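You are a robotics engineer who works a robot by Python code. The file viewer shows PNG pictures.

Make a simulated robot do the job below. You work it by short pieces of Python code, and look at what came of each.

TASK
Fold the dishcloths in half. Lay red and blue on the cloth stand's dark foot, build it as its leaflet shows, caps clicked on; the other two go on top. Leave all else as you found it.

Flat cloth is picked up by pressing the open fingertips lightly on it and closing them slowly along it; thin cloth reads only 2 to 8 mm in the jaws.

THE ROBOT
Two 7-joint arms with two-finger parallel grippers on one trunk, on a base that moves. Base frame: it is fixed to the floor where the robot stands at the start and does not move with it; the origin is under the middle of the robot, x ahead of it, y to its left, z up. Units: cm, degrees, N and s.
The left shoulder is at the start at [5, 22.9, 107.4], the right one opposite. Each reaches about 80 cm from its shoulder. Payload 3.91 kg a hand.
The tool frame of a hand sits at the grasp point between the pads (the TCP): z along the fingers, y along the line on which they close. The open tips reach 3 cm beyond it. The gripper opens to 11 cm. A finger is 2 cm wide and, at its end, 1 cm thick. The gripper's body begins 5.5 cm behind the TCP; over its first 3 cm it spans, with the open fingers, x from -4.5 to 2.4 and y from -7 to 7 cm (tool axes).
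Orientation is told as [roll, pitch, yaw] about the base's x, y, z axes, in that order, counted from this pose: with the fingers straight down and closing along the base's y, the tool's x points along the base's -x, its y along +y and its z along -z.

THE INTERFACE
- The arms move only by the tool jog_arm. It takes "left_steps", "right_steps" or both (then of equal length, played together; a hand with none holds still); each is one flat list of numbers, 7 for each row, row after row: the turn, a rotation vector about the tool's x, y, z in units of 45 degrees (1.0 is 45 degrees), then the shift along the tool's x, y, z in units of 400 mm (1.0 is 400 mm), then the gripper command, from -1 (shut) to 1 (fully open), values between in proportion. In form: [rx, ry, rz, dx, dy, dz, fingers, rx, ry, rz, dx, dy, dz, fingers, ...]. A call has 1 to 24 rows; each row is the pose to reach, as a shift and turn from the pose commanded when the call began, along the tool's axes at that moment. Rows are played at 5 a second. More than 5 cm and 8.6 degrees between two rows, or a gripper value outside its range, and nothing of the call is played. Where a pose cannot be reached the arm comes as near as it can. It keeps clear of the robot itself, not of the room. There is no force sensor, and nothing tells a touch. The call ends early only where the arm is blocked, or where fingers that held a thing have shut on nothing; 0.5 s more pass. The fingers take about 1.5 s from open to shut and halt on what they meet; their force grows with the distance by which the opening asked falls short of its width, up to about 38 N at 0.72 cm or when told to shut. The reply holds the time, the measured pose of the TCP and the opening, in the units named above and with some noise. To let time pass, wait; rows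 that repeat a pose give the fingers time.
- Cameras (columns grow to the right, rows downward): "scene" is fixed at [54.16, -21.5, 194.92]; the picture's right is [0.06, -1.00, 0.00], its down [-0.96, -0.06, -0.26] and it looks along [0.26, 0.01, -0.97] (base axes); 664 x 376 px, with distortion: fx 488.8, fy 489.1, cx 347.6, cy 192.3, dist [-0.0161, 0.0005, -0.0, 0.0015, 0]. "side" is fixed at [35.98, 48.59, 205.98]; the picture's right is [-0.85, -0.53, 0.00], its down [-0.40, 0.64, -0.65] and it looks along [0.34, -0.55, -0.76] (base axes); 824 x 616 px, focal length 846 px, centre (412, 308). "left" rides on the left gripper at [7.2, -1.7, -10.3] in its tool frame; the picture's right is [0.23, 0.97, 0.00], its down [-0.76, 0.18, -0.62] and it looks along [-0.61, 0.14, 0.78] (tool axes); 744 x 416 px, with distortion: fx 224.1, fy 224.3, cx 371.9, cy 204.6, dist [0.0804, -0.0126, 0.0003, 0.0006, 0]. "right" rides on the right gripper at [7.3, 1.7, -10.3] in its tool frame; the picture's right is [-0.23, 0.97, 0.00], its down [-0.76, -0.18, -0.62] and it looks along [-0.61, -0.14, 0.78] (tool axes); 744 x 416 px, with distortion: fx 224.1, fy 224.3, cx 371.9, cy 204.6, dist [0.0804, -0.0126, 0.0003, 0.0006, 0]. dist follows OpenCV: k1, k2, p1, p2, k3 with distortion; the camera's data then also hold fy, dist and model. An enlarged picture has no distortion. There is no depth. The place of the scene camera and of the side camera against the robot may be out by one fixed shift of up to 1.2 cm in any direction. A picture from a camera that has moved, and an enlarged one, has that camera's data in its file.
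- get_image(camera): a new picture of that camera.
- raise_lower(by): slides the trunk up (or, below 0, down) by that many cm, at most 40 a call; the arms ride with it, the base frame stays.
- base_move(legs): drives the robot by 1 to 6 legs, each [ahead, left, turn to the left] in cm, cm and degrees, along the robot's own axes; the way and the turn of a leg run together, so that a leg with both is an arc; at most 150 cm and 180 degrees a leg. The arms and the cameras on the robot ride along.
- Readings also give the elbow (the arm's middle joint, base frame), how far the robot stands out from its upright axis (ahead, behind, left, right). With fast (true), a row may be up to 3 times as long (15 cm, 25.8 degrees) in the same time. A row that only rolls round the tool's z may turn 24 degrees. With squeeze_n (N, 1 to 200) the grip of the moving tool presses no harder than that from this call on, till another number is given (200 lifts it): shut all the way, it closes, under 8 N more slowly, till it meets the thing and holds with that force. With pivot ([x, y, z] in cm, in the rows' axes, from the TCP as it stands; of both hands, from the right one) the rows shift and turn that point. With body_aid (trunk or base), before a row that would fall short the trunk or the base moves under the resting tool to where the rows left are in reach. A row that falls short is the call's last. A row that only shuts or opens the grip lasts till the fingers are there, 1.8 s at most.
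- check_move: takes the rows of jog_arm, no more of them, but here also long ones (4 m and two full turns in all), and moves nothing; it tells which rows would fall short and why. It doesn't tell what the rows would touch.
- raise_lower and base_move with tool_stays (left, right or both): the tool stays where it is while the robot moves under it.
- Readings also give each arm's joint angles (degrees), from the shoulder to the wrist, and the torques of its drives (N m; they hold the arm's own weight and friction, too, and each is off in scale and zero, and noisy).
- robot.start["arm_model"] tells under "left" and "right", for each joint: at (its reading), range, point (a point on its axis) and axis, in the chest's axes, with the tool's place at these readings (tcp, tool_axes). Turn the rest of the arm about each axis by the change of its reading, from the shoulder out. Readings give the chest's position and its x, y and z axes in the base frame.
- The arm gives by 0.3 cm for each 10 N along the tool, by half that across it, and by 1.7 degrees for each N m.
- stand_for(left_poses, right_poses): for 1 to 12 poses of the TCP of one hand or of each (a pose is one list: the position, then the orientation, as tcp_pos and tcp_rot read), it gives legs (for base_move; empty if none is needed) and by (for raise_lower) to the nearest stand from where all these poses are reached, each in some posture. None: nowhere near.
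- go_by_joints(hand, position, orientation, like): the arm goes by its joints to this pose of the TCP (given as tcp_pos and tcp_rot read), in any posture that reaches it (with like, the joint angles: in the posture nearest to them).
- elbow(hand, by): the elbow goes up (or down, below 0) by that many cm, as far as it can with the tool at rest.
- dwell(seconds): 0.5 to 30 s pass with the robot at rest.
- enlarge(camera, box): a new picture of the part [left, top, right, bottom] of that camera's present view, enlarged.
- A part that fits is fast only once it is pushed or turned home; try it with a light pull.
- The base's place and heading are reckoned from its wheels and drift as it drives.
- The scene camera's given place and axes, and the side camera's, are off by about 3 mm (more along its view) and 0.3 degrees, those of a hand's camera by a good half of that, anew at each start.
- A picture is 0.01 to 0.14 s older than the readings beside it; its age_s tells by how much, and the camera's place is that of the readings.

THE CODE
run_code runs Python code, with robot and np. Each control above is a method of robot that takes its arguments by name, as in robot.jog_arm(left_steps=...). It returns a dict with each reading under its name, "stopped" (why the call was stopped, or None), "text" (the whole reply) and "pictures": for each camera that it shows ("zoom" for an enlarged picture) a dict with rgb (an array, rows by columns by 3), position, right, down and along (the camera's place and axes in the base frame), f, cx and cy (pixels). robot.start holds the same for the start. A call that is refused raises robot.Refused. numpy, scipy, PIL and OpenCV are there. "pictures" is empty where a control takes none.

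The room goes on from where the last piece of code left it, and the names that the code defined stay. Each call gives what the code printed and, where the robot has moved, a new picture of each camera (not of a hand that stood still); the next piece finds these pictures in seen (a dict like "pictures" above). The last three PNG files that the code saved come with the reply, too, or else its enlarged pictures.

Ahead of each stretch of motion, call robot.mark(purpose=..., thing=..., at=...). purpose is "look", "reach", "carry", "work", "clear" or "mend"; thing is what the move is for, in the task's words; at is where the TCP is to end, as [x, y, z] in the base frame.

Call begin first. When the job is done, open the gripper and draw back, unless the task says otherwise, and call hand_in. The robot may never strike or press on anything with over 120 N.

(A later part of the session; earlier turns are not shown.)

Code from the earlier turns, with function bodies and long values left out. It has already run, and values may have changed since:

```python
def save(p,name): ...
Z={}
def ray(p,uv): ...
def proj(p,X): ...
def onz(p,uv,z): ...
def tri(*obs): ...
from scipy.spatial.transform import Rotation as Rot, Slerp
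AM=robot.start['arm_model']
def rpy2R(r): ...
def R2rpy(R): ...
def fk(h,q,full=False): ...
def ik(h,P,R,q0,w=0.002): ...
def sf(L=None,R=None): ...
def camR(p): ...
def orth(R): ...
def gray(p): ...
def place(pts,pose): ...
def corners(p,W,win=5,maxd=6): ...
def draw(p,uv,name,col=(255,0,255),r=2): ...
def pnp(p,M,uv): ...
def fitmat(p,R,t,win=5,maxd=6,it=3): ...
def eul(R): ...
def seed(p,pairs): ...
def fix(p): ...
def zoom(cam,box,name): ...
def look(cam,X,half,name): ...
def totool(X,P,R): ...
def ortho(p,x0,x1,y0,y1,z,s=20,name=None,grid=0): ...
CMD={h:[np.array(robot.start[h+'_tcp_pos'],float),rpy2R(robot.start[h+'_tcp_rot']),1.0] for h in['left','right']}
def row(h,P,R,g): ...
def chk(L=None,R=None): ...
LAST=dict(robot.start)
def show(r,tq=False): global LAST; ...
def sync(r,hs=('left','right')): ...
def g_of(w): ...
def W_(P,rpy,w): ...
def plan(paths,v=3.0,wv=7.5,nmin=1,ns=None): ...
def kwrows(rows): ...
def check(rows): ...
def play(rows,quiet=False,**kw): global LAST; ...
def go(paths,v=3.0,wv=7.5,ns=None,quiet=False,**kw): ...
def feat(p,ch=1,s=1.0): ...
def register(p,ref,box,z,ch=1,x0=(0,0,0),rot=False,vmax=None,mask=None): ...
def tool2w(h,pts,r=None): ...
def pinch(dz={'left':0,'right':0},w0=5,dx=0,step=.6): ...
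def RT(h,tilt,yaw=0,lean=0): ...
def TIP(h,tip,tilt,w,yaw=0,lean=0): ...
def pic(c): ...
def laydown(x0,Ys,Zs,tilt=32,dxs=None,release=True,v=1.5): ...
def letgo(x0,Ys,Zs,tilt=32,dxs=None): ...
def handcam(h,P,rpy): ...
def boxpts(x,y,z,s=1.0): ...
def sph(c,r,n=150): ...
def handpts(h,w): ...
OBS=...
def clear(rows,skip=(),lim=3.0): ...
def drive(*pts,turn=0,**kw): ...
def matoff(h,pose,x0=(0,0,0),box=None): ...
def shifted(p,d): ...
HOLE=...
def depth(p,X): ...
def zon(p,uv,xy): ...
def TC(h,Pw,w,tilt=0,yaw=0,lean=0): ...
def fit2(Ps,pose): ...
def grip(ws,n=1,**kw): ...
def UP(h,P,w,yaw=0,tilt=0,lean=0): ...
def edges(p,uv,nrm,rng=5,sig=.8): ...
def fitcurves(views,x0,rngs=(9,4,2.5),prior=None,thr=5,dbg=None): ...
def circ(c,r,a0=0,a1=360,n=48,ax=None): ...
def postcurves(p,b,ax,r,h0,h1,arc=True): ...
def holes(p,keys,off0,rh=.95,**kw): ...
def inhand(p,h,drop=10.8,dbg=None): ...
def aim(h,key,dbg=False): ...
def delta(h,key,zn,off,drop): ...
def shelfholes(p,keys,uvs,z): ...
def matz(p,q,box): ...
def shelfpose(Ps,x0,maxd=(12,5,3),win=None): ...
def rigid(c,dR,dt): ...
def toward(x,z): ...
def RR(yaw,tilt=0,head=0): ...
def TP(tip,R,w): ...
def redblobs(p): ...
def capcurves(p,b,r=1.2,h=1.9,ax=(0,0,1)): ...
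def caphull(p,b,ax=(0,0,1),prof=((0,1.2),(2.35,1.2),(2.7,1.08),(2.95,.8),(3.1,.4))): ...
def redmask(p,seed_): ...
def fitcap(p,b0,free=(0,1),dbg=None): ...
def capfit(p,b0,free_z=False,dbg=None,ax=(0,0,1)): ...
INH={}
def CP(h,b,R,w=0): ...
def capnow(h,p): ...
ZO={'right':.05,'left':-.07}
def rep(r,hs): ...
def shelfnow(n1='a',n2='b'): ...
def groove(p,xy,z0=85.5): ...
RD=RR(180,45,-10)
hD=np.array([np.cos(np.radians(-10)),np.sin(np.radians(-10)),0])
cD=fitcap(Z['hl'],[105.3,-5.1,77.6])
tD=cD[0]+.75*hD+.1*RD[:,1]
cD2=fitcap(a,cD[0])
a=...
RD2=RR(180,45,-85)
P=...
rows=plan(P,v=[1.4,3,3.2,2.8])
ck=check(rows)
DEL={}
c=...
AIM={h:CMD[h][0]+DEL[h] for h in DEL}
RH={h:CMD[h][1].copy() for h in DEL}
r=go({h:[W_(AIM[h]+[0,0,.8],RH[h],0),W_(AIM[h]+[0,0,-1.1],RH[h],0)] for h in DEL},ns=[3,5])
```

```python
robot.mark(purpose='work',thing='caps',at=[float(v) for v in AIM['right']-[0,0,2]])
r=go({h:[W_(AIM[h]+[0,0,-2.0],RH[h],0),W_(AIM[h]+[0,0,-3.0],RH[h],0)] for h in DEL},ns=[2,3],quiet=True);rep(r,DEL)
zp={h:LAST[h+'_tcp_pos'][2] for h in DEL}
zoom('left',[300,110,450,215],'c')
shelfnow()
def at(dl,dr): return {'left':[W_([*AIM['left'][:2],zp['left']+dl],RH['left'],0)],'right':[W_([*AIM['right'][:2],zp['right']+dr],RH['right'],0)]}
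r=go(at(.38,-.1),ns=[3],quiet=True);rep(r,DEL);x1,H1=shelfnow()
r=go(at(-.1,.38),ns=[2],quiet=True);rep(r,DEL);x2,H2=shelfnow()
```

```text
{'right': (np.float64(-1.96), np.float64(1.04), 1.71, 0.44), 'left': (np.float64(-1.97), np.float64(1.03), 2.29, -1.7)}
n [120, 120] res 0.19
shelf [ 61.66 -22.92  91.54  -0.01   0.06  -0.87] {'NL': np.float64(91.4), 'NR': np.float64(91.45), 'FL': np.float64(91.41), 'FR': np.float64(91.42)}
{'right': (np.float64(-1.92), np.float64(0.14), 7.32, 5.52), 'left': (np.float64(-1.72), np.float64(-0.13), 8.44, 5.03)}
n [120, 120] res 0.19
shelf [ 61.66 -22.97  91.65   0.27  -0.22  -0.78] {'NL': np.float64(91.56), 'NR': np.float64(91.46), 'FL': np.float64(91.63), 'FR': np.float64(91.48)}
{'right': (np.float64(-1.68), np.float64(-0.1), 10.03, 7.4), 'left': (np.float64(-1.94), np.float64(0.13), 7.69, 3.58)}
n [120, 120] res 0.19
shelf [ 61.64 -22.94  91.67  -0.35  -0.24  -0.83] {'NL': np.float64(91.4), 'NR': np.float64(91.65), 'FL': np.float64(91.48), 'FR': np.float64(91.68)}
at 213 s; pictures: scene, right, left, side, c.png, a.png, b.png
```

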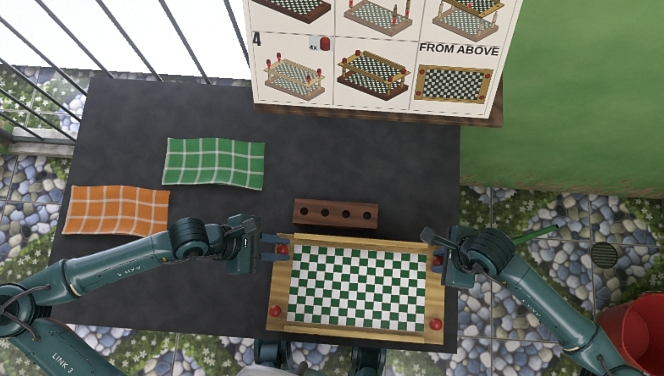

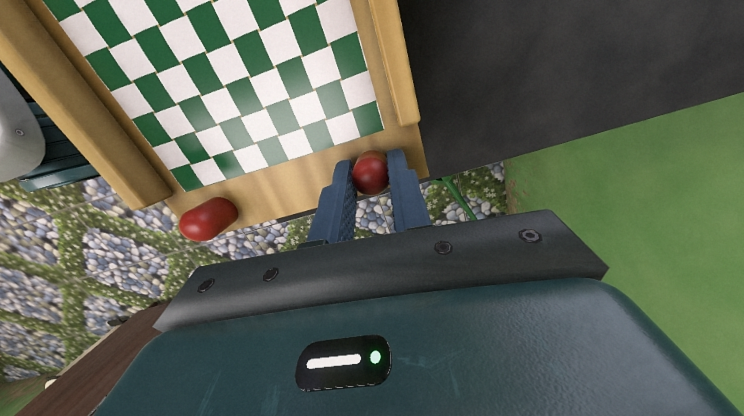

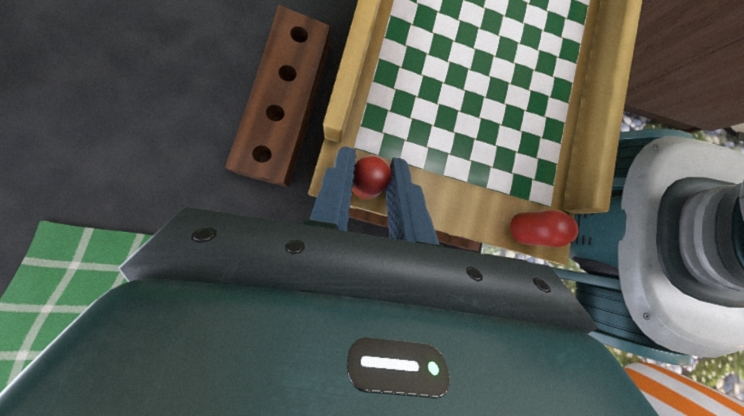

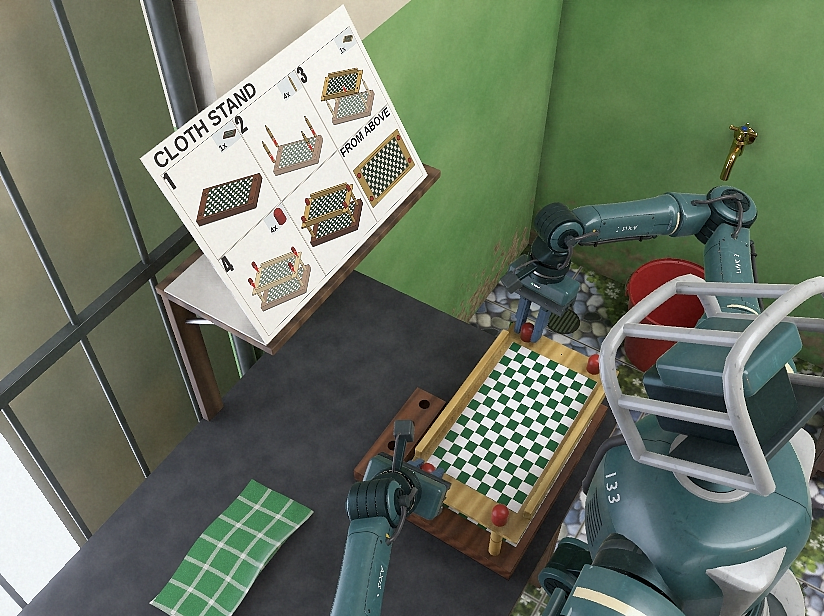

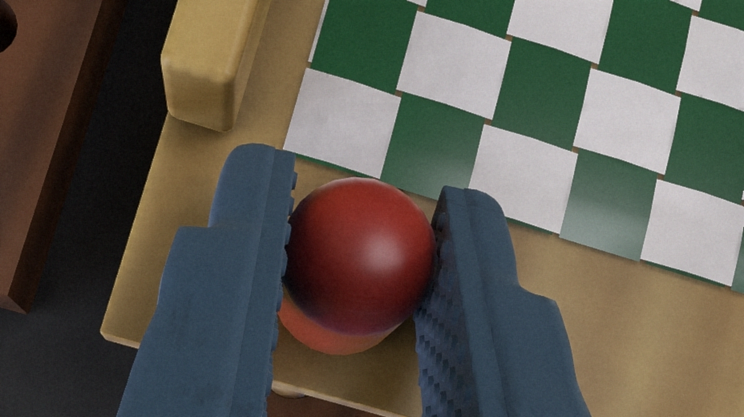

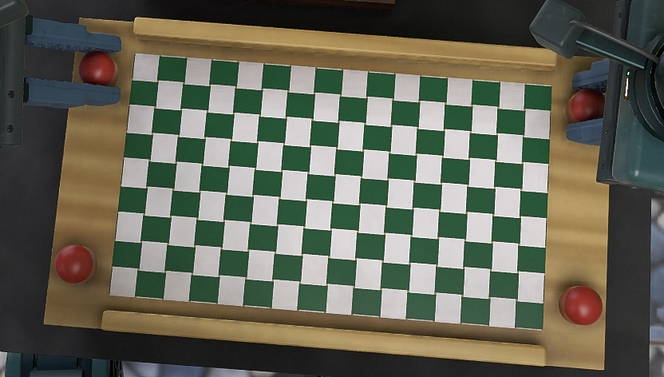

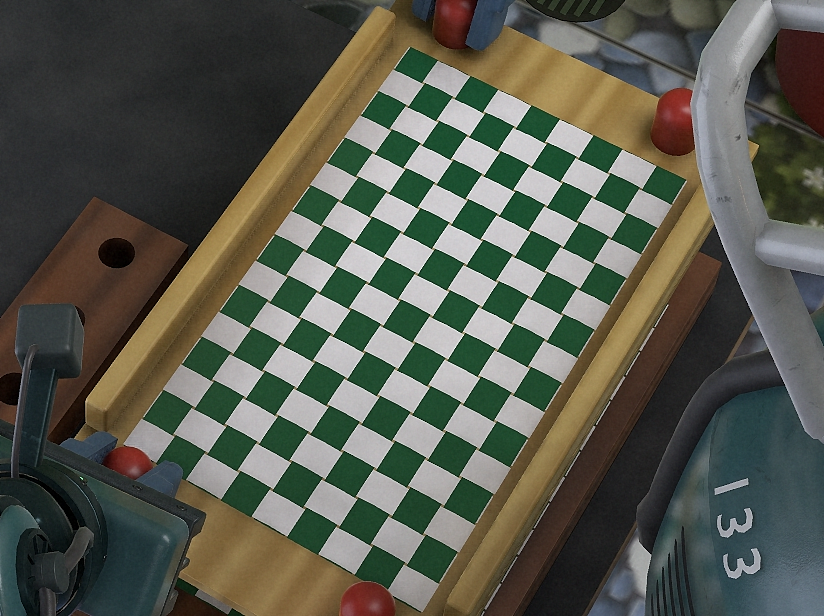

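```python
import inspect
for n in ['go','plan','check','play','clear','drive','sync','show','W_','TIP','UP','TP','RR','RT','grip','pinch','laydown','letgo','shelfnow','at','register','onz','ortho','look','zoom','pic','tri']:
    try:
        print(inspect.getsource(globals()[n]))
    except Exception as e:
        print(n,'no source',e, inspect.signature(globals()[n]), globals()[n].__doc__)
print(AIM,zp,HOLE)
print(CMD)
print(OBS)
show()
```

```text
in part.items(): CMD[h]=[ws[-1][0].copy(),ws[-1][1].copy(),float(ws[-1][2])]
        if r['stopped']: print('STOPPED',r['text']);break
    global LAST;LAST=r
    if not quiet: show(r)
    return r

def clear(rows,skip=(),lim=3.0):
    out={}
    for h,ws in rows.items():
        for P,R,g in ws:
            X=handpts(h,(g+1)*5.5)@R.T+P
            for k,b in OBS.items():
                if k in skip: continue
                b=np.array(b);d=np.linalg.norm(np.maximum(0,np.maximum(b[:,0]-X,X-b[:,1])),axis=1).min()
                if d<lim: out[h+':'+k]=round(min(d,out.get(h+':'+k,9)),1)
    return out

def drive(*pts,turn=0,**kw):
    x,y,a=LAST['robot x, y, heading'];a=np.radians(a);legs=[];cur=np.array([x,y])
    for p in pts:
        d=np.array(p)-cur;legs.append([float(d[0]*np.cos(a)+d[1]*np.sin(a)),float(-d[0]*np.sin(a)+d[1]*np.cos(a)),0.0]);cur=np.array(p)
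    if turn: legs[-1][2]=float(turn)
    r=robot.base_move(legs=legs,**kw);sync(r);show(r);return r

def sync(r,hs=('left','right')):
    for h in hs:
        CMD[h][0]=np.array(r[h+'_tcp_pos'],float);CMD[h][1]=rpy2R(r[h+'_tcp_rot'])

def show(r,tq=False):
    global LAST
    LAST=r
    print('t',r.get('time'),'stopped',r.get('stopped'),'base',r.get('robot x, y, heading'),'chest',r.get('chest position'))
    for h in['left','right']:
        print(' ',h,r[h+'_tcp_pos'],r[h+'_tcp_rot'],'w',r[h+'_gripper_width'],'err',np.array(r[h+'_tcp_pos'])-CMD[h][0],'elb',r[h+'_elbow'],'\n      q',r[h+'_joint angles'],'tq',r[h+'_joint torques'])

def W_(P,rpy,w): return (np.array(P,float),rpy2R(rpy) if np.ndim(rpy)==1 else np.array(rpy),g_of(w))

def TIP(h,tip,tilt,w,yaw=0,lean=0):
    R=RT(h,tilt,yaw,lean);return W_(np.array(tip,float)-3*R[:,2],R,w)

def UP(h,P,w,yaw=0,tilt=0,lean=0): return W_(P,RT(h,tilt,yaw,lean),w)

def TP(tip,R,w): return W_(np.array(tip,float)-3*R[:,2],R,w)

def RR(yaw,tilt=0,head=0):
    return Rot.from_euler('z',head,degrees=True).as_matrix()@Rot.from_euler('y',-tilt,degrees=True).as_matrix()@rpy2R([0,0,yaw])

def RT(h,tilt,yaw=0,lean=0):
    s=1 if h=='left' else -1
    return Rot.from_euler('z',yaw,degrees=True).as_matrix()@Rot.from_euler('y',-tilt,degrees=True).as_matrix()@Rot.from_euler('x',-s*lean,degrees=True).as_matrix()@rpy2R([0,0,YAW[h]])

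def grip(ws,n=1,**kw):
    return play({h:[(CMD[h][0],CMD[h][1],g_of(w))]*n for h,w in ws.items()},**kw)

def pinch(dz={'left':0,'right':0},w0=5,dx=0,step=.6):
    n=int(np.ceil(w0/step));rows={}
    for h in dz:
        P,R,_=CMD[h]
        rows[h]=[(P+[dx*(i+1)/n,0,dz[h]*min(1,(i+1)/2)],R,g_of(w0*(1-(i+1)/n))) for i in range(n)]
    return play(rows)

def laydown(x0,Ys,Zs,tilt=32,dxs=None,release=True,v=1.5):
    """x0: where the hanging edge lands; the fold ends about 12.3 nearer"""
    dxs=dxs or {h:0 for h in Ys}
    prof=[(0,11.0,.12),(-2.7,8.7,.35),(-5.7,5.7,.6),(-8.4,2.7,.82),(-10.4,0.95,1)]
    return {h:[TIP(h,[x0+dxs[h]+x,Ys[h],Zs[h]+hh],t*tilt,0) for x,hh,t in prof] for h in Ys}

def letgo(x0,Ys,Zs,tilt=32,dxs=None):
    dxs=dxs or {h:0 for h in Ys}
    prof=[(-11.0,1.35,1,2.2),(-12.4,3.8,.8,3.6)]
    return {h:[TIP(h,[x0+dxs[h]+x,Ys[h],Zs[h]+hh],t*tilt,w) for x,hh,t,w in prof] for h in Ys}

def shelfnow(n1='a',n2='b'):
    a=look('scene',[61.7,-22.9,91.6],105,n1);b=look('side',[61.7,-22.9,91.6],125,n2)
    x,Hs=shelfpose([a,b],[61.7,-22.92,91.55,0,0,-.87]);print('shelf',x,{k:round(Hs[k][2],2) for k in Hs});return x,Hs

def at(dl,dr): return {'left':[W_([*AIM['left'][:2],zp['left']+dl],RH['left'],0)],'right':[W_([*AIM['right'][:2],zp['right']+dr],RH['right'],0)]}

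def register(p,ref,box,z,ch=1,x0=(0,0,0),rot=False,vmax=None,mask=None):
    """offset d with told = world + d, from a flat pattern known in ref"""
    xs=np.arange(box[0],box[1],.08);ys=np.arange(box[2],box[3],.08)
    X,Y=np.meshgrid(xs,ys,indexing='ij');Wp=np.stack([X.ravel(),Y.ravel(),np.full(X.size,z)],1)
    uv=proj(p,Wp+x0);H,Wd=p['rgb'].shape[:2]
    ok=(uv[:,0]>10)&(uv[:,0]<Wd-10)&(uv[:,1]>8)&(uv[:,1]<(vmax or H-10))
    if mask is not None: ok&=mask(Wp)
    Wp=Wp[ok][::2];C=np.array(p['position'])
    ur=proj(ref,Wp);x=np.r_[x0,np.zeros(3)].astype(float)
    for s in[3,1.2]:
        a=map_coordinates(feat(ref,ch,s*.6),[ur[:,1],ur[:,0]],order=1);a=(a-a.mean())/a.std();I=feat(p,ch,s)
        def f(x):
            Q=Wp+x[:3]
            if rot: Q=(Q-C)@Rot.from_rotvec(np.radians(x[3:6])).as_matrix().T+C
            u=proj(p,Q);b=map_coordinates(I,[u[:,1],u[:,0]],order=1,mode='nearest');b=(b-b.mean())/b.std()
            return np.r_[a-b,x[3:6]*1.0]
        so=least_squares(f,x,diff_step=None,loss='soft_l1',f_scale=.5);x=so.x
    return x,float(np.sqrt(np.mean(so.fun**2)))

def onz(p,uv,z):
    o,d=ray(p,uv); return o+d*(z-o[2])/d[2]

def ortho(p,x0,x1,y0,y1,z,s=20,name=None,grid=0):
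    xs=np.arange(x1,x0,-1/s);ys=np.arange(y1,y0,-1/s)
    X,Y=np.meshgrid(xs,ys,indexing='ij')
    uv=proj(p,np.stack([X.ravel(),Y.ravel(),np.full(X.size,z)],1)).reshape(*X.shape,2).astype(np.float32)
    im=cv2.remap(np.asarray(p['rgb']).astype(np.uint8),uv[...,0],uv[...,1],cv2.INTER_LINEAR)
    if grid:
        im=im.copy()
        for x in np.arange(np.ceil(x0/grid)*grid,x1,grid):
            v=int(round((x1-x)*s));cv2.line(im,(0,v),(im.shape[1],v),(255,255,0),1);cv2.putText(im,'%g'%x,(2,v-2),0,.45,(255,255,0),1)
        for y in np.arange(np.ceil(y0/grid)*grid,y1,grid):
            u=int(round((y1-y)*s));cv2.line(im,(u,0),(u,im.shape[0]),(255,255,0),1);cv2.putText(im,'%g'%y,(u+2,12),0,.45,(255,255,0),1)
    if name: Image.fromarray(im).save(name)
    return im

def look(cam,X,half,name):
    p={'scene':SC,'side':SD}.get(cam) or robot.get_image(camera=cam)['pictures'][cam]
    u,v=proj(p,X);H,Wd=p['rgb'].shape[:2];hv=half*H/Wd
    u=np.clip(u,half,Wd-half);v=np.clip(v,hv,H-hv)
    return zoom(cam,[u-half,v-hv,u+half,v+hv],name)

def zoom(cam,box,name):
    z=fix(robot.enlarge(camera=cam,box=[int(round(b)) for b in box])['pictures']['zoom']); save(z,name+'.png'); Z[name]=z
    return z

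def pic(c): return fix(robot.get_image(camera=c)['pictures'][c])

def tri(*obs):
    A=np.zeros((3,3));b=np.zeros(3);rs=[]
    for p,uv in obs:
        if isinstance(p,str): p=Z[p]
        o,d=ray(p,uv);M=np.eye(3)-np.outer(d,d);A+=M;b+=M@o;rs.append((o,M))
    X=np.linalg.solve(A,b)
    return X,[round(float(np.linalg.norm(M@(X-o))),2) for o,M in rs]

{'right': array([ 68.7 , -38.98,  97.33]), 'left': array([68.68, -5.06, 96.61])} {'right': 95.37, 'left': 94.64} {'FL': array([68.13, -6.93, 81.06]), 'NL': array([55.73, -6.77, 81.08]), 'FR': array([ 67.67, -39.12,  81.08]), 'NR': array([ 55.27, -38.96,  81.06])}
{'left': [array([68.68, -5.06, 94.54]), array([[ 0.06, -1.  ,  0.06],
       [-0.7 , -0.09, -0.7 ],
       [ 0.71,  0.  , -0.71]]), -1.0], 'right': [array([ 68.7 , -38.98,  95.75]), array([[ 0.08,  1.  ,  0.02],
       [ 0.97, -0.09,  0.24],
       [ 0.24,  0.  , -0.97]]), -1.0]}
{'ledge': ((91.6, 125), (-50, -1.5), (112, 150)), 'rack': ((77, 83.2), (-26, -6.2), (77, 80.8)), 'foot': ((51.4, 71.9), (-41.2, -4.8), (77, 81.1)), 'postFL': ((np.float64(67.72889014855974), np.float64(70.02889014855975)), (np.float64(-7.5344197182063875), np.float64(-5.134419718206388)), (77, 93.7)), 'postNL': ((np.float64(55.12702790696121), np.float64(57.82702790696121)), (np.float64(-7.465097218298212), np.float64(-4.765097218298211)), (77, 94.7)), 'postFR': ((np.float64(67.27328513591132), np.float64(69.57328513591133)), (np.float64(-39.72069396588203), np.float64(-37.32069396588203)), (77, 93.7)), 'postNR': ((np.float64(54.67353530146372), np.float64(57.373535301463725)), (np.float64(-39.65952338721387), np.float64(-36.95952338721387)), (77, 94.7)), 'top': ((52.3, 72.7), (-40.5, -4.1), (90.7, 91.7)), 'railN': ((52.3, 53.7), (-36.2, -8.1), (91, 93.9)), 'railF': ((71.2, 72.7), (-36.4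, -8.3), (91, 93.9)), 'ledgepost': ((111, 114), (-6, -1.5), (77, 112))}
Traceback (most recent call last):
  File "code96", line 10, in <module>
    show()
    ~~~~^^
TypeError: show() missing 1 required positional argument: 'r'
at 213 s; pictures: none, as the robot has not moved
```

```python
show(LAST)
a=pic('scene');b=pic('side');save(a,'s1.png');save(b,'s2.png')
```

```text
t 213.0 stopped None base [30.59, -13.72, 1.3] chest [30.75, -13.97, 107.63]
  left [68.62, -5.14, 94.67] [0.1, 45.1, 95.2] w 2.24 err [-0.06 -0.08  0.13] elb [52.8, 34.4, 111.4] 
      q [103.4, 56.7, -104.5, 123.9, -64.1, 42.0, -30.9] tq [7.69, -1.64, 3.58, -0.67, 0.15, -0.27, 0.01]
  right [68.64, -38.99, 95.65] [0.1, 13.9, -95.1] w 2.24 err [-0.06 -0.01 -0.1 ] elb [48.19, -65.39, 109.01] 
      q [96.0, 72.4, -83.8, 121.6, -74.5, 87.5, -33.1] tq [10.03, -2.69, 7.4, -0.09, 0.54, -0.13, -0.08]
at 213 s; pictures: s1.png, s2.png
```

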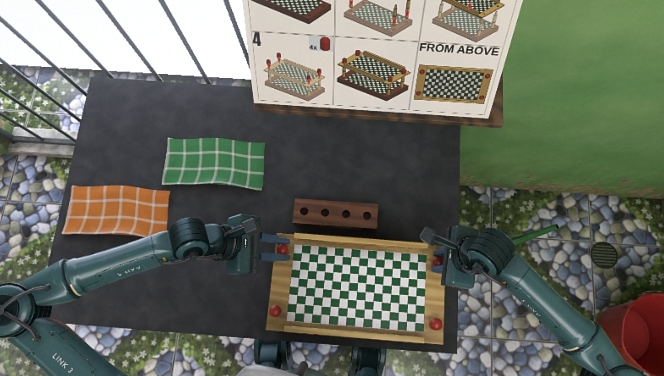

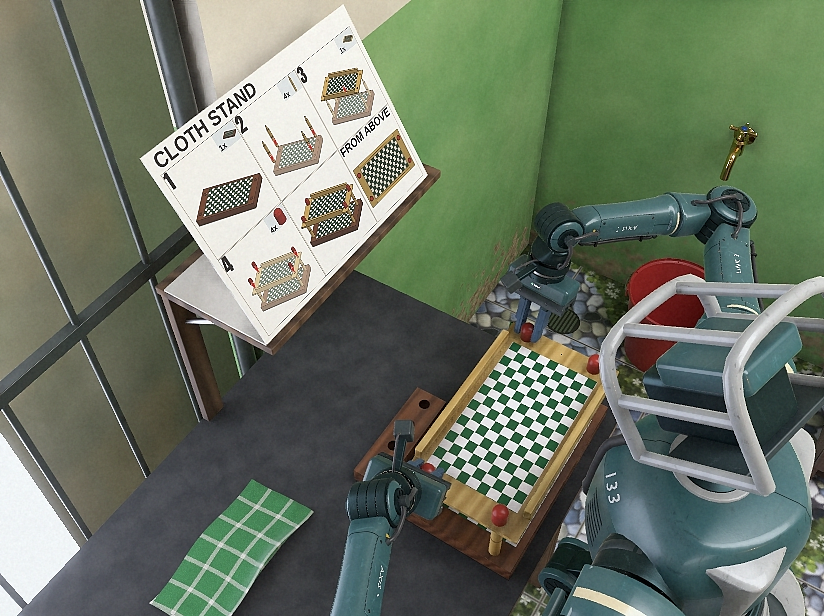

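```python
robot.mark(purpose='work',thing='cap',at=[68.7,-38.98,95.07])
r=go(at(-.15,-.3),ns=[2])
x,Hs=shelfnow()
```

```text
t 213.8 stopped None base [30.59, -13.72, 1.3] chest [30.68, -13.95, 107.62]
  left [68.58, -5.07, 94.68] [-0.1, 45.3, 95.2] w 2.24 err [-0.1  -0.01  0.19] elb [52.69, 34.41, 111.39] 
      q [103.2, 56.9, -104.5, 123.9, -64.1, 41.9, -31.2] tq [6.93, -1.84, 3.03, -0.18, -0.05, 0.16, 0.09]
  right [68.66, -38.98, 95.38] [0.1, 14.0, -95.1] w 2.24 err [-0.04  0.    0.31] elb [48.19, -65.41, 108.91] 
      q [95.6, 72.4, -83.9, 121.6, -74.8, 87.1, -33.3] tq [7.03, -1.7, 4.78, 0.5, 0.18, -0.08, -0.15]
n [120, 120] res 0.19
shelf [ 61.66 -22.93  91.55  -0.03  -0.01  -0.83] {'NL': np.float64(91.39), 'NR': np.float64(91.46), 'FL': np.float64(91.42), 'FR': np.float64(91.44)}
at 214 s; pictures: scene, side, a.png, b.png
```

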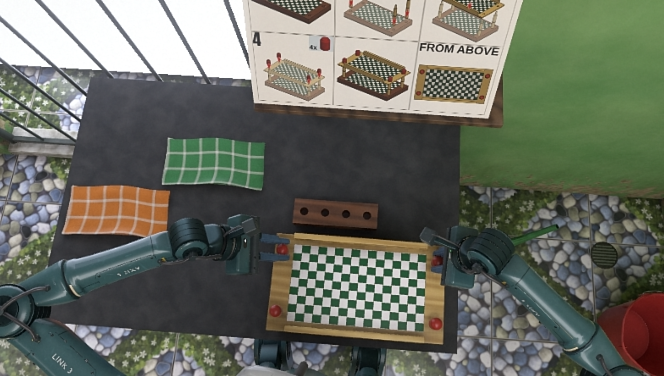

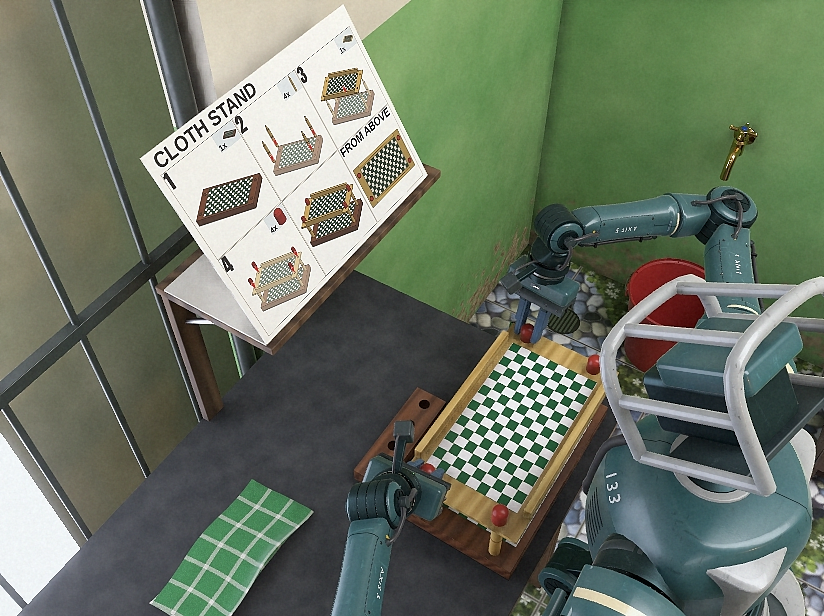

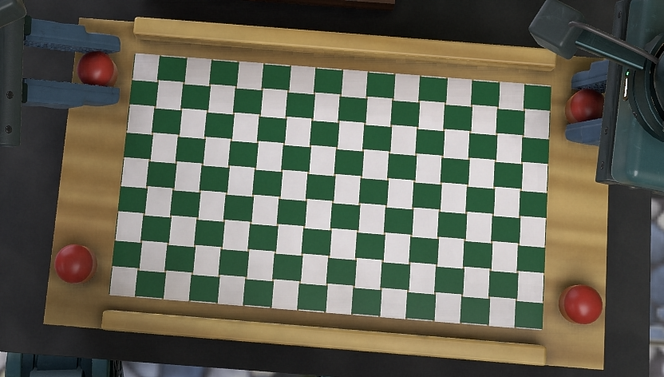

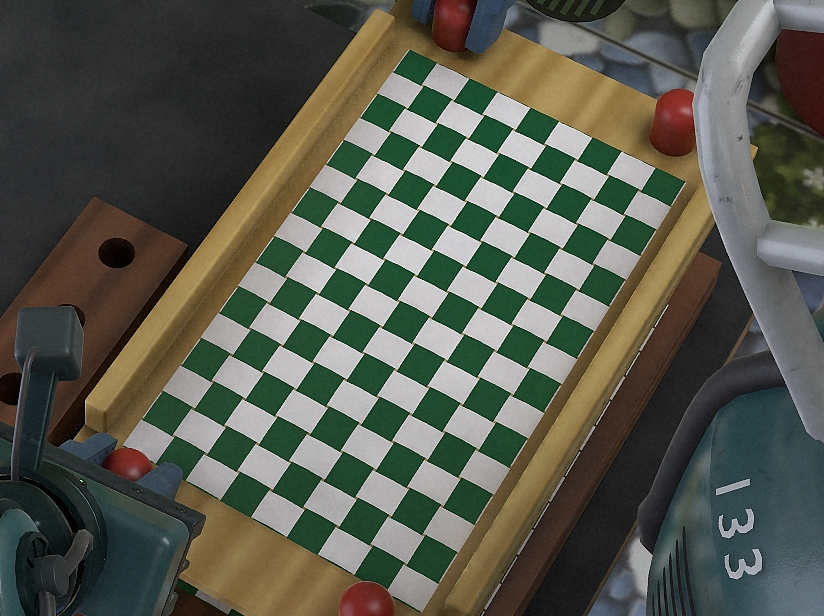

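```python
g1=look('scene',[90.5,14,78],75,'g1');g2=look('side',[90.5,14,78],115,'g2')
ortho(g1,80,102,-4,32,78.0,25,'o1.png',grid=2);ortho(g2,80,102,-4,32,78.0,25,'o2.png',grid=2)
o1=look('scene',[77,36,78],75,'g3');ortho(o1,66,88,18,54,78.0,25,'o3.png',grid=2)
```

```text
at 214 s; pictures: o2.png, g3.png, o3.png
```

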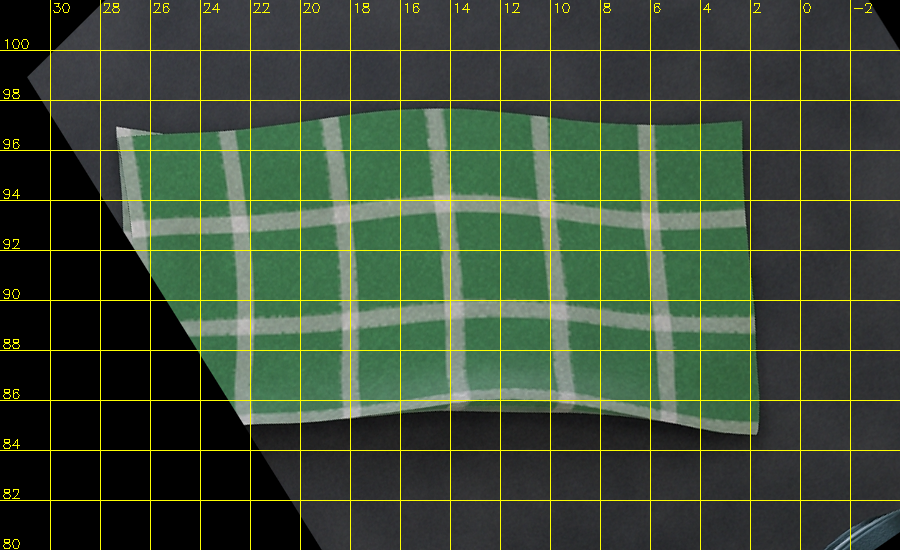

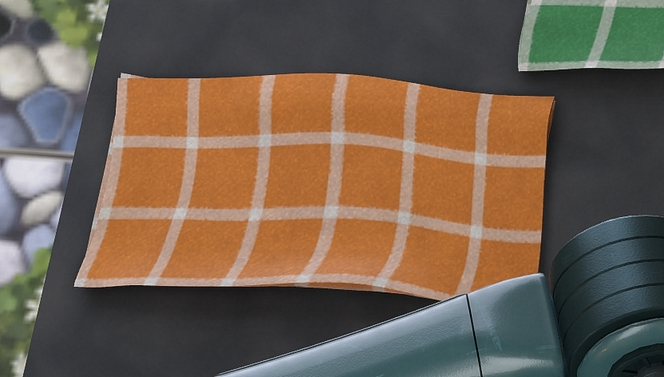

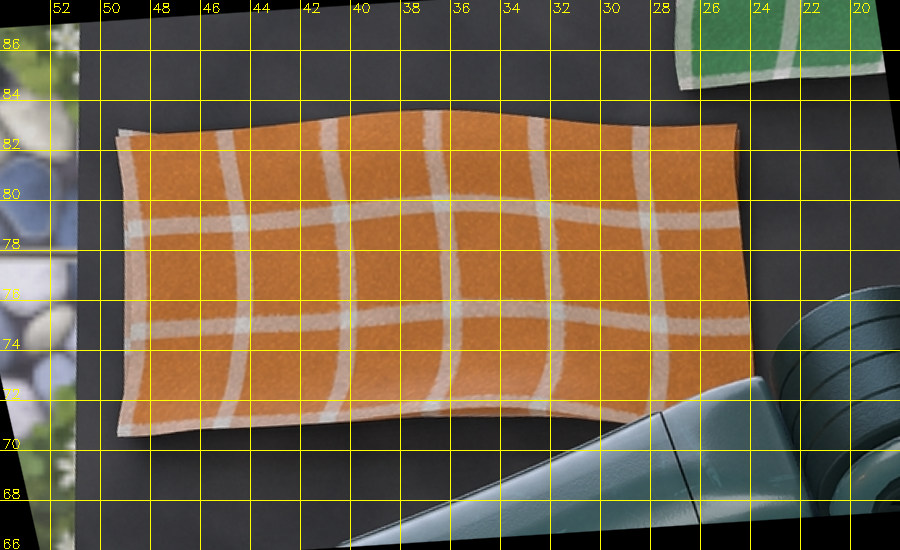

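```python
ortho(g1,80,102,-4,32,78.0,25,'o1.png',grid=2)
import types
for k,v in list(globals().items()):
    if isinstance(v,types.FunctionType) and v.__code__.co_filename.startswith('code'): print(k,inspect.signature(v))
print(robot.start['arm_model'])
print({k:LAST[k] for k in LAST if k not in('pictures','text')})
```

```text
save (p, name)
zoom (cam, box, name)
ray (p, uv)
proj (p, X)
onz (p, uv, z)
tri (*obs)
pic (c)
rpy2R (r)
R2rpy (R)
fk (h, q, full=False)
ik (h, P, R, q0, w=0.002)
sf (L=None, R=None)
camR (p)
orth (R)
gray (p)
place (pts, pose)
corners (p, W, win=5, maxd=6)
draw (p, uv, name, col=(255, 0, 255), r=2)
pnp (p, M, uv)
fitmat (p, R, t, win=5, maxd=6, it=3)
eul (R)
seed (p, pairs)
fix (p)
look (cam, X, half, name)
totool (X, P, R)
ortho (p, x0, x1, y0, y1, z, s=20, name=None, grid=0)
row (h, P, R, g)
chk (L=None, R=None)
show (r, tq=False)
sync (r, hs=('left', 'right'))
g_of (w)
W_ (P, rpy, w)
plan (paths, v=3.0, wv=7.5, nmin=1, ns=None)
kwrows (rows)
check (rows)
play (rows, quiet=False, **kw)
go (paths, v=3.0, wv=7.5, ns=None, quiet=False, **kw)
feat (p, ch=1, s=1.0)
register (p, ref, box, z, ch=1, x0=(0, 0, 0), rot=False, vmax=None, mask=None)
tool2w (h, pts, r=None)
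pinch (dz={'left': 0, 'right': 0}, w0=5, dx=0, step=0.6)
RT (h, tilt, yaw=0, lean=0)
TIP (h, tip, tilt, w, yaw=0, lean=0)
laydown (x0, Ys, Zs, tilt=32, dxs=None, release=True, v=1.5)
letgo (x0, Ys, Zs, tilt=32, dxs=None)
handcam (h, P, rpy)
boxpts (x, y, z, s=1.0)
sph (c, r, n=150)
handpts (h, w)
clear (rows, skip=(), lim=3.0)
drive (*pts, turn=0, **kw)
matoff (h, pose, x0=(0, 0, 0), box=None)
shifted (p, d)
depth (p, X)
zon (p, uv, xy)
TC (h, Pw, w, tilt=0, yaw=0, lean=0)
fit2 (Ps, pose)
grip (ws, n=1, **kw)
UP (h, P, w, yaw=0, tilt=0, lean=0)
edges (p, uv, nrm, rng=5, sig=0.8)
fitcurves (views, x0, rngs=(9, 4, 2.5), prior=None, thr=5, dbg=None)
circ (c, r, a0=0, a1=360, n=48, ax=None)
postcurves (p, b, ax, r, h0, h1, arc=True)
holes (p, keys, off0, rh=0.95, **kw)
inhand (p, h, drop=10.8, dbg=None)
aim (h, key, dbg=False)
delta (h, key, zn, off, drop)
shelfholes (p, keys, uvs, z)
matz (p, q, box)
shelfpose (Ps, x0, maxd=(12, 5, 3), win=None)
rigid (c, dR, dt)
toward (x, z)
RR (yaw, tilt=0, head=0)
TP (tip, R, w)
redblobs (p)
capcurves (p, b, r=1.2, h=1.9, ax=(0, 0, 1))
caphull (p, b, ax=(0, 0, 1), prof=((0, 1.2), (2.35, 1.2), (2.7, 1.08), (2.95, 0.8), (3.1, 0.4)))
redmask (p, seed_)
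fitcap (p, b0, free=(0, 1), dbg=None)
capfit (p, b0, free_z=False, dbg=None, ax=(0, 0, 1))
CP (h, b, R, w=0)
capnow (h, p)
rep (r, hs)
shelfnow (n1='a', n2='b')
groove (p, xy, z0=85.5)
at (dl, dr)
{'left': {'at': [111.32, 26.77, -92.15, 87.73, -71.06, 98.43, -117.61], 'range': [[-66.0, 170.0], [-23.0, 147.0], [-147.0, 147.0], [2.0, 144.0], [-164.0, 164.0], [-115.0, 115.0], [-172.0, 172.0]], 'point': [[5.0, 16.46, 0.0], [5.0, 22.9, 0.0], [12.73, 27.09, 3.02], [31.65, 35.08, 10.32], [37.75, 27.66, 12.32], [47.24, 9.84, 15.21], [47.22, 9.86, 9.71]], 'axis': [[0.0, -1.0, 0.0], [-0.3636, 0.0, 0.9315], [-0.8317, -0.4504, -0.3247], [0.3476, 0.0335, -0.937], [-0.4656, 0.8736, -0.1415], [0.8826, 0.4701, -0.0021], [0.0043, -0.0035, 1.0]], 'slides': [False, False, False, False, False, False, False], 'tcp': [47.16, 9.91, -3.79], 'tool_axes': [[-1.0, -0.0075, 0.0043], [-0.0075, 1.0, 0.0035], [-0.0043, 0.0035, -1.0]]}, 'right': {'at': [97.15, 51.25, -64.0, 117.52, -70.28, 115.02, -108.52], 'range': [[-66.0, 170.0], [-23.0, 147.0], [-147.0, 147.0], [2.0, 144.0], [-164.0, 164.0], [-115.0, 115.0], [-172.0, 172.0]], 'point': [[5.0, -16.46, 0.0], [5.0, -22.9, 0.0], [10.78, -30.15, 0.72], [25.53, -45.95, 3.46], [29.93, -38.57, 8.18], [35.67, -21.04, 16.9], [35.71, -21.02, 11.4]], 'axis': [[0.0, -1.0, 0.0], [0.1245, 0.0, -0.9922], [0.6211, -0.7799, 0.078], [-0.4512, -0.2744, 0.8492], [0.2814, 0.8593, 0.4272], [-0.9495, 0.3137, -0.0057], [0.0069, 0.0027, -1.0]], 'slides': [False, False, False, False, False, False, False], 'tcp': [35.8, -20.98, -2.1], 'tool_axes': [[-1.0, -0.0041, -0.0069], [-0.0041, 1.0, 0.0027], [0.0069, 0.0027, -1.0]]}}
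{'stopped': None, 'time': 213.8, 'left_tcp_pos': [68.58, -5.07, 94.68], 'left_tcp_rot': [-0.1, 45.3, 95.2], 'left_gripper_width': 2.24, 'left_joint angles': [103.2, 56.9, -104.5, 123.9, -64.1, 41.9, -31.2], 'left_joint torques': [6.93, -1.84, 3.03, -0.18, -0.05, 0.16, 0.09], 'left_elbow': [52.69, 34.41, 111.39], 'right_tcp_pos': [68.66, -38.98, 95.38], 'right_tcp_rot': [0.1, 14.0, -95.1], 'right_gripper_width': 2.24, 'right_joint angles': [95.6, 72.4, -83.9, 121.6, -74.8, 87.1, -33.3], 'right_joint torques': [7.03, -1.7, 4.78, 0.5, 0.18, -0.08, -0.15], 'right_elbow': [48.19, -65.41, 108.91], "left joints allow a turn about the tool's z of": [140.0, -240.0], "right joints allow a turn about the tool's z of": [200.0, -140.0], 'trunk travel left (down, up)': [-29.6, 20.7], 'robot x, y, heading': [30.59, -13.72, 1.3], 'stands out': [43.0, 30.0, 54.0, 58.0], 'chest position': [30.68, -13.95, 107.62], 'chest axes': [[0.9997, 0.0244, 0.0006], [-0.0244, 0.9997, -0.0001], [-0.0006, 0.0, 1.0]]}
at 214 s; pictures: o1.png
```

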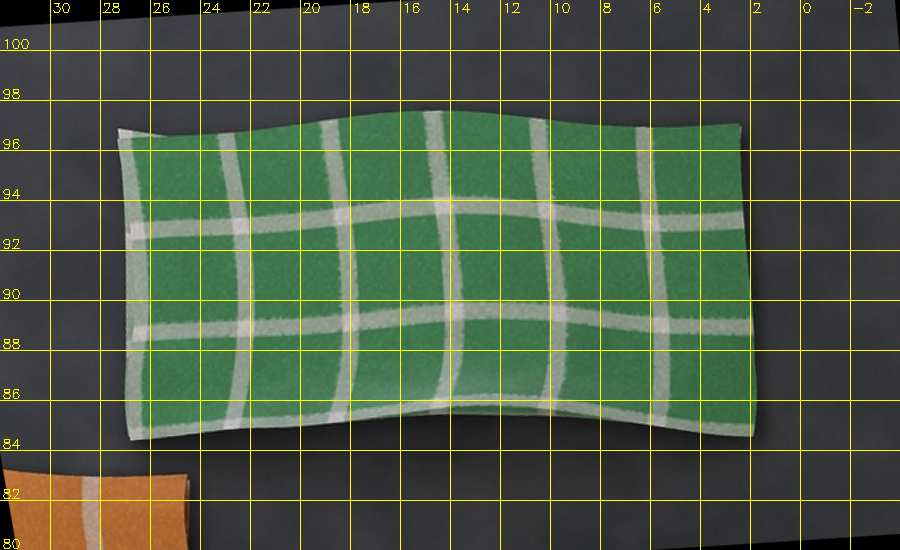

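```python
def sim(h,base,cz,wps,q0=None,head=1.3):
    q=np.array(q0 if q0 is not None else LAST[h+'_joint angles'],float);rg=np.array(AM[h]['range'])
    Rb=Rot.from_euler('z',head,degrees=True).as_matrix();o=np.array([base[0],base[1],cz]);worst=99;wj=None;res=0;qs=[]
    for P,R,g in wps:
        q,e=ik(h,Rb.T@(P-o),Rb.T@R,q);m=np.minimum(q-rg[:,0],rg[:,1]-q);res=max(res,e);qs.append(q.round())
        if m.min()<worst: worst=m.min();wj=int(m.argmin())+1
    return round(float(worst)),wj,round(float(res),2),qs
YL={'left':-11.2,'right':-32.9}
def laypath(h,x0=68.3,z=91.9):
    return [TIP(h,[x0,YL[h],107.5],14,0)]+[TIP(h,[x0+x,YL[h],z+hh],t,0) for x,hh,t in[(0,11,8),(-2.7,8.7,10),(-5.7,5.7,13),(-8.4,2.7,17),(-10.4,.95,20),(-11.5,4.5,15),(-11.5,8,15)]]
for cz in[107.5,113,119]:
  for b in[(19.5,-12),(21.5,-12),(21.5,-18),(21.5,-22)]:
    print(cz,b,[sim(h,b,cz,laypath(h))[:3] for h in YL])
YO={'left':48.4,'right':26.6}
def pickpath(h,x,Y): return [TIP(h,[x+a,Y[h],78.1+z],t,0) for a,z,t in[(0,18,8),(0,4,0),(0,0,0),(1.7,2.5,0),(6.6,9,3),(7,16,8),(1,29.4,14)]]
for cz in[107.5,113,119]:
  for b in[(21.5,22),(21.5,28),(21.5,34)]:
    print('or',cz,b,[sim(h,b,cz,pickpath(h,72,YO))[:3] for h in YL])
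YG={'left':26.2,'right':4.4}
for cz in[107.5,113,119]:
  for b in[(24,10),(27,5),(29,2)]:
    print('gr',cz,b,[sim(h,b,cz,pickpath(h,86,YG))[:3] for h in YL])
```

```text
107.5 (19.5, -12) [(26, 4, 0.0), (7, 4, 0.0)]
107.5 (21.5, -12) [(23, 4, 0.0), (3, 4, 0.0)]
107.5 (21.5, -18) [(15, 4, 0.0), (5, 4, 0.0)]
107.5 (21.5, -22) [(11, 4, 0.0), (9, 4, 0.0)]
113 (19.5, -12) [(25, 4, 0.0), (6, 4, 0.0)]
113 (21.5, -12) [(22, 4, 0.0), (2, 4, 0.0)]
113 (21.5, -18) [(14, 4, 0.0), (4, 4, 0.0)]
113 (21.5, -22) [(9, 4, 0.0), (7, 4, 0.0)]
119 (19.5, -12) [(25, 3, 0.0), (7, 4, 0.0)]
119 (21.5, -12) [(23, 4, 0.0), (3, 4, 0.0)]
119 (21.5, -18) [(15, 4, 0.0), (5, 4, 0.0)]
119 (21.5, -22) [(11, 4, 0.0), (8, 4, 0.0)]
or 107.5 (21.5, 22) [(24, 6, 0.0), (16, 6, 0.0)]
or 107.5 (21.5, 28) [(26, 6, 0.0), (16, 6, 0.0)]
or 107.5 (21.5, 34) [(27, 3, 0.0), (15, 6, 0.0)]
or 113 (21.5, 22) [(25, 3, 0.0), (19, 2, 0.0)]
or 113 (21.5, 28) [(25, 3, 0.0), (20, 6, 0.0)]
or 113 (21.5, 34) [(25, 3, 0.0), (19, 6, 0.0)]
or 119 (21.5, 22) [(24, 3, 0.0), (17, 2, 0.0)]
or 119 (21.5, 28) [(23, 3, 0.0), (24, 6, 0.0)]
or 119 (21.5, 34) [(23, 3, 0.0), (24, 6, 0.0)]
gr 107.5 (24, 10) [(1, 4, 2.45), (6, 4, 2.29)]
gr 107.5 (27, 5) [(27, 6, 0.0), (6, 4, 1.34)]
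gr 107.5 (29, 2) [(26, 6, 0.0), (4, 2, 0.82)]
gr 113 (24, 10) [(1, 4, 3.75), (6, 4, 2.37)]
gr 113 (27, 5) [(26, 4, 0.0), (6, 4, 1.42)]
gr 113 (29, 2) [(28, 3, 0.0), (1, 4, 0.9)]
gr 119 (24, 10) [(1, 4, 4.76), (6, 4, 2.87)]
gr 119 (27, 5) [(17, 4, 0.0), (6, 4, 1.92)]
gr 119 (29, 2) [(28, 3, 0.0), (4, 2, 1.4)]
at 214 s; pictures: none, as the robot has not moved
```

```python
OBS['postFL']=((67.3,70.1),(-7.6,-4.6),(77,94.7));OBS['postFR']=((67.2,70.1),(-40,-37.3),(77,94.7))
pth={h:[W_([*AIM[h][:2],zp[h]+.05],RH[h],3.9),W_([*AIM[h][:2],zp[h]+4.4],RH[h],4.0)] for h in['left','right']}
pth['left'].append(TIP('left',[78.5,6.7,97.5],8,4.2));pth['right'].append(TIP('right',[78.5,-15.1,97.5],8,4.2))
rows=plan(pth,v=[3,1.6,3.2],ns=[3,3,None]);print(len(rows['left']),check(rows));print(clear({h:rows[h][5:] for h in rows},lim=4))
for h in rows: print(h,sim(h,(30.6,-13.9),107.6,rows[h][2::2])[:3])
```

```text
15 every row is in reach
{'left:postFL': np.float64(1.6), 'left:railF': np.float64(3.1), 'right:postFR': np.float64(2.0), 'right:railF': np.float64(3.2)}
left (21, 4, 0.0)
right (21, 6, 0.0)
at 214 s; pictures: scene, side
```

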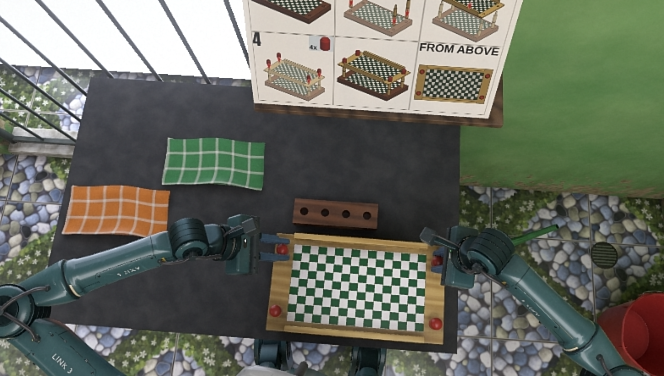

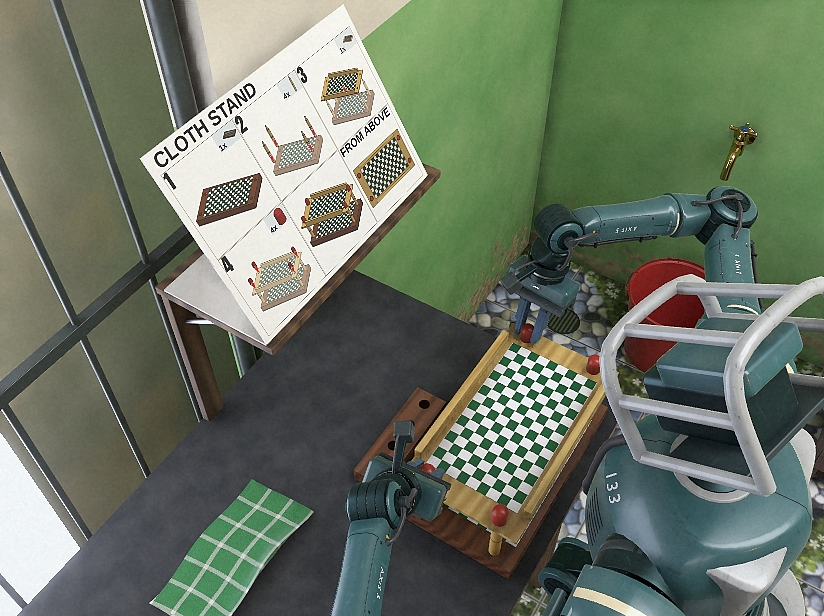

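```python
robot.mark(purpose='clear',thing='caps',at=[78.1,6.7,100.5])
r=play(rows)
if not r['stopped']:
    robot.mark(purpose='reach',thing='orange dishcloth',at=[67,48.4,100.5])
    r=drive((19.5,28))
x,Hs=shelfnow()
```

```text
t 217.4 stopped None base [30.59, -13.73, 1.3] chest [30.73, -14.01, 107.55]
  left [78.02, 6.67, 100.51] [-7.8, 0.0, 90.1] w 4.22 err [-0.06 -0.03  0.04] elb [55.39, 29.13, 119.89] 
      q [122.5, 42.5, -111.6, 100.7, -72.9, 82.6, -37.6] tq [9.18, -2.48, 4.05, -1.86, -0.1, -0.04, 0.12]
  right [78.0, -15.16, 100.5] [8.0, -0.1, -90.1] w 4.22 err [-0.08 -0.06  0.03] elb [65.6, -43.22, 115.4] 
      q [104.9, 17.2, -87.9, 89.3, -83.5, 94.5, -16.1] tq [13.82, -0.67, 7.12, 0.08, -0.06, -0.17, -0.09]
t 221.6 stopped None base [19.7, 27.56, 1.4] chest [19.8, 27.85, 107.56]
  left [67.09, 48.49, 100.49] [-7.8, 0.0, 90.2] w 4.22 err [0. 0. 0.] elb [44.51, 71.0, 119.88] 
      q [122.6, 42.5, -111.6, 100.8, -72.9, 82.5, -37.5] tq [9.2, -2.61, 4.16, -2.06, 0.03, 0.09, 0.08]
  right [67.06, 26.68, 100.51] [8.1, 0.1, -90.1] w 4.22 err [0. 0. 0.] elb [54.72, -1.52, 115.4] 
      q [104.9, 17.3, -87.8, 89.5, -83.6, 94.4, -16.0] tq [14.58, -0.34, 6.89, 0.02, 0.01, -0.16, -0.19]
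n [120, 71] res 0.21
shelf [ 61.65 -22.96  91.55  -0.07   0.12  -1.03] {'NL': np.float64(91.4), 'NR': np.float64(91.48), 'FL': np.float64(91.39), 'FR': np.float64(91.43)}
at 222 s; pictures: scene, right, left, side, a.png, b.png
```

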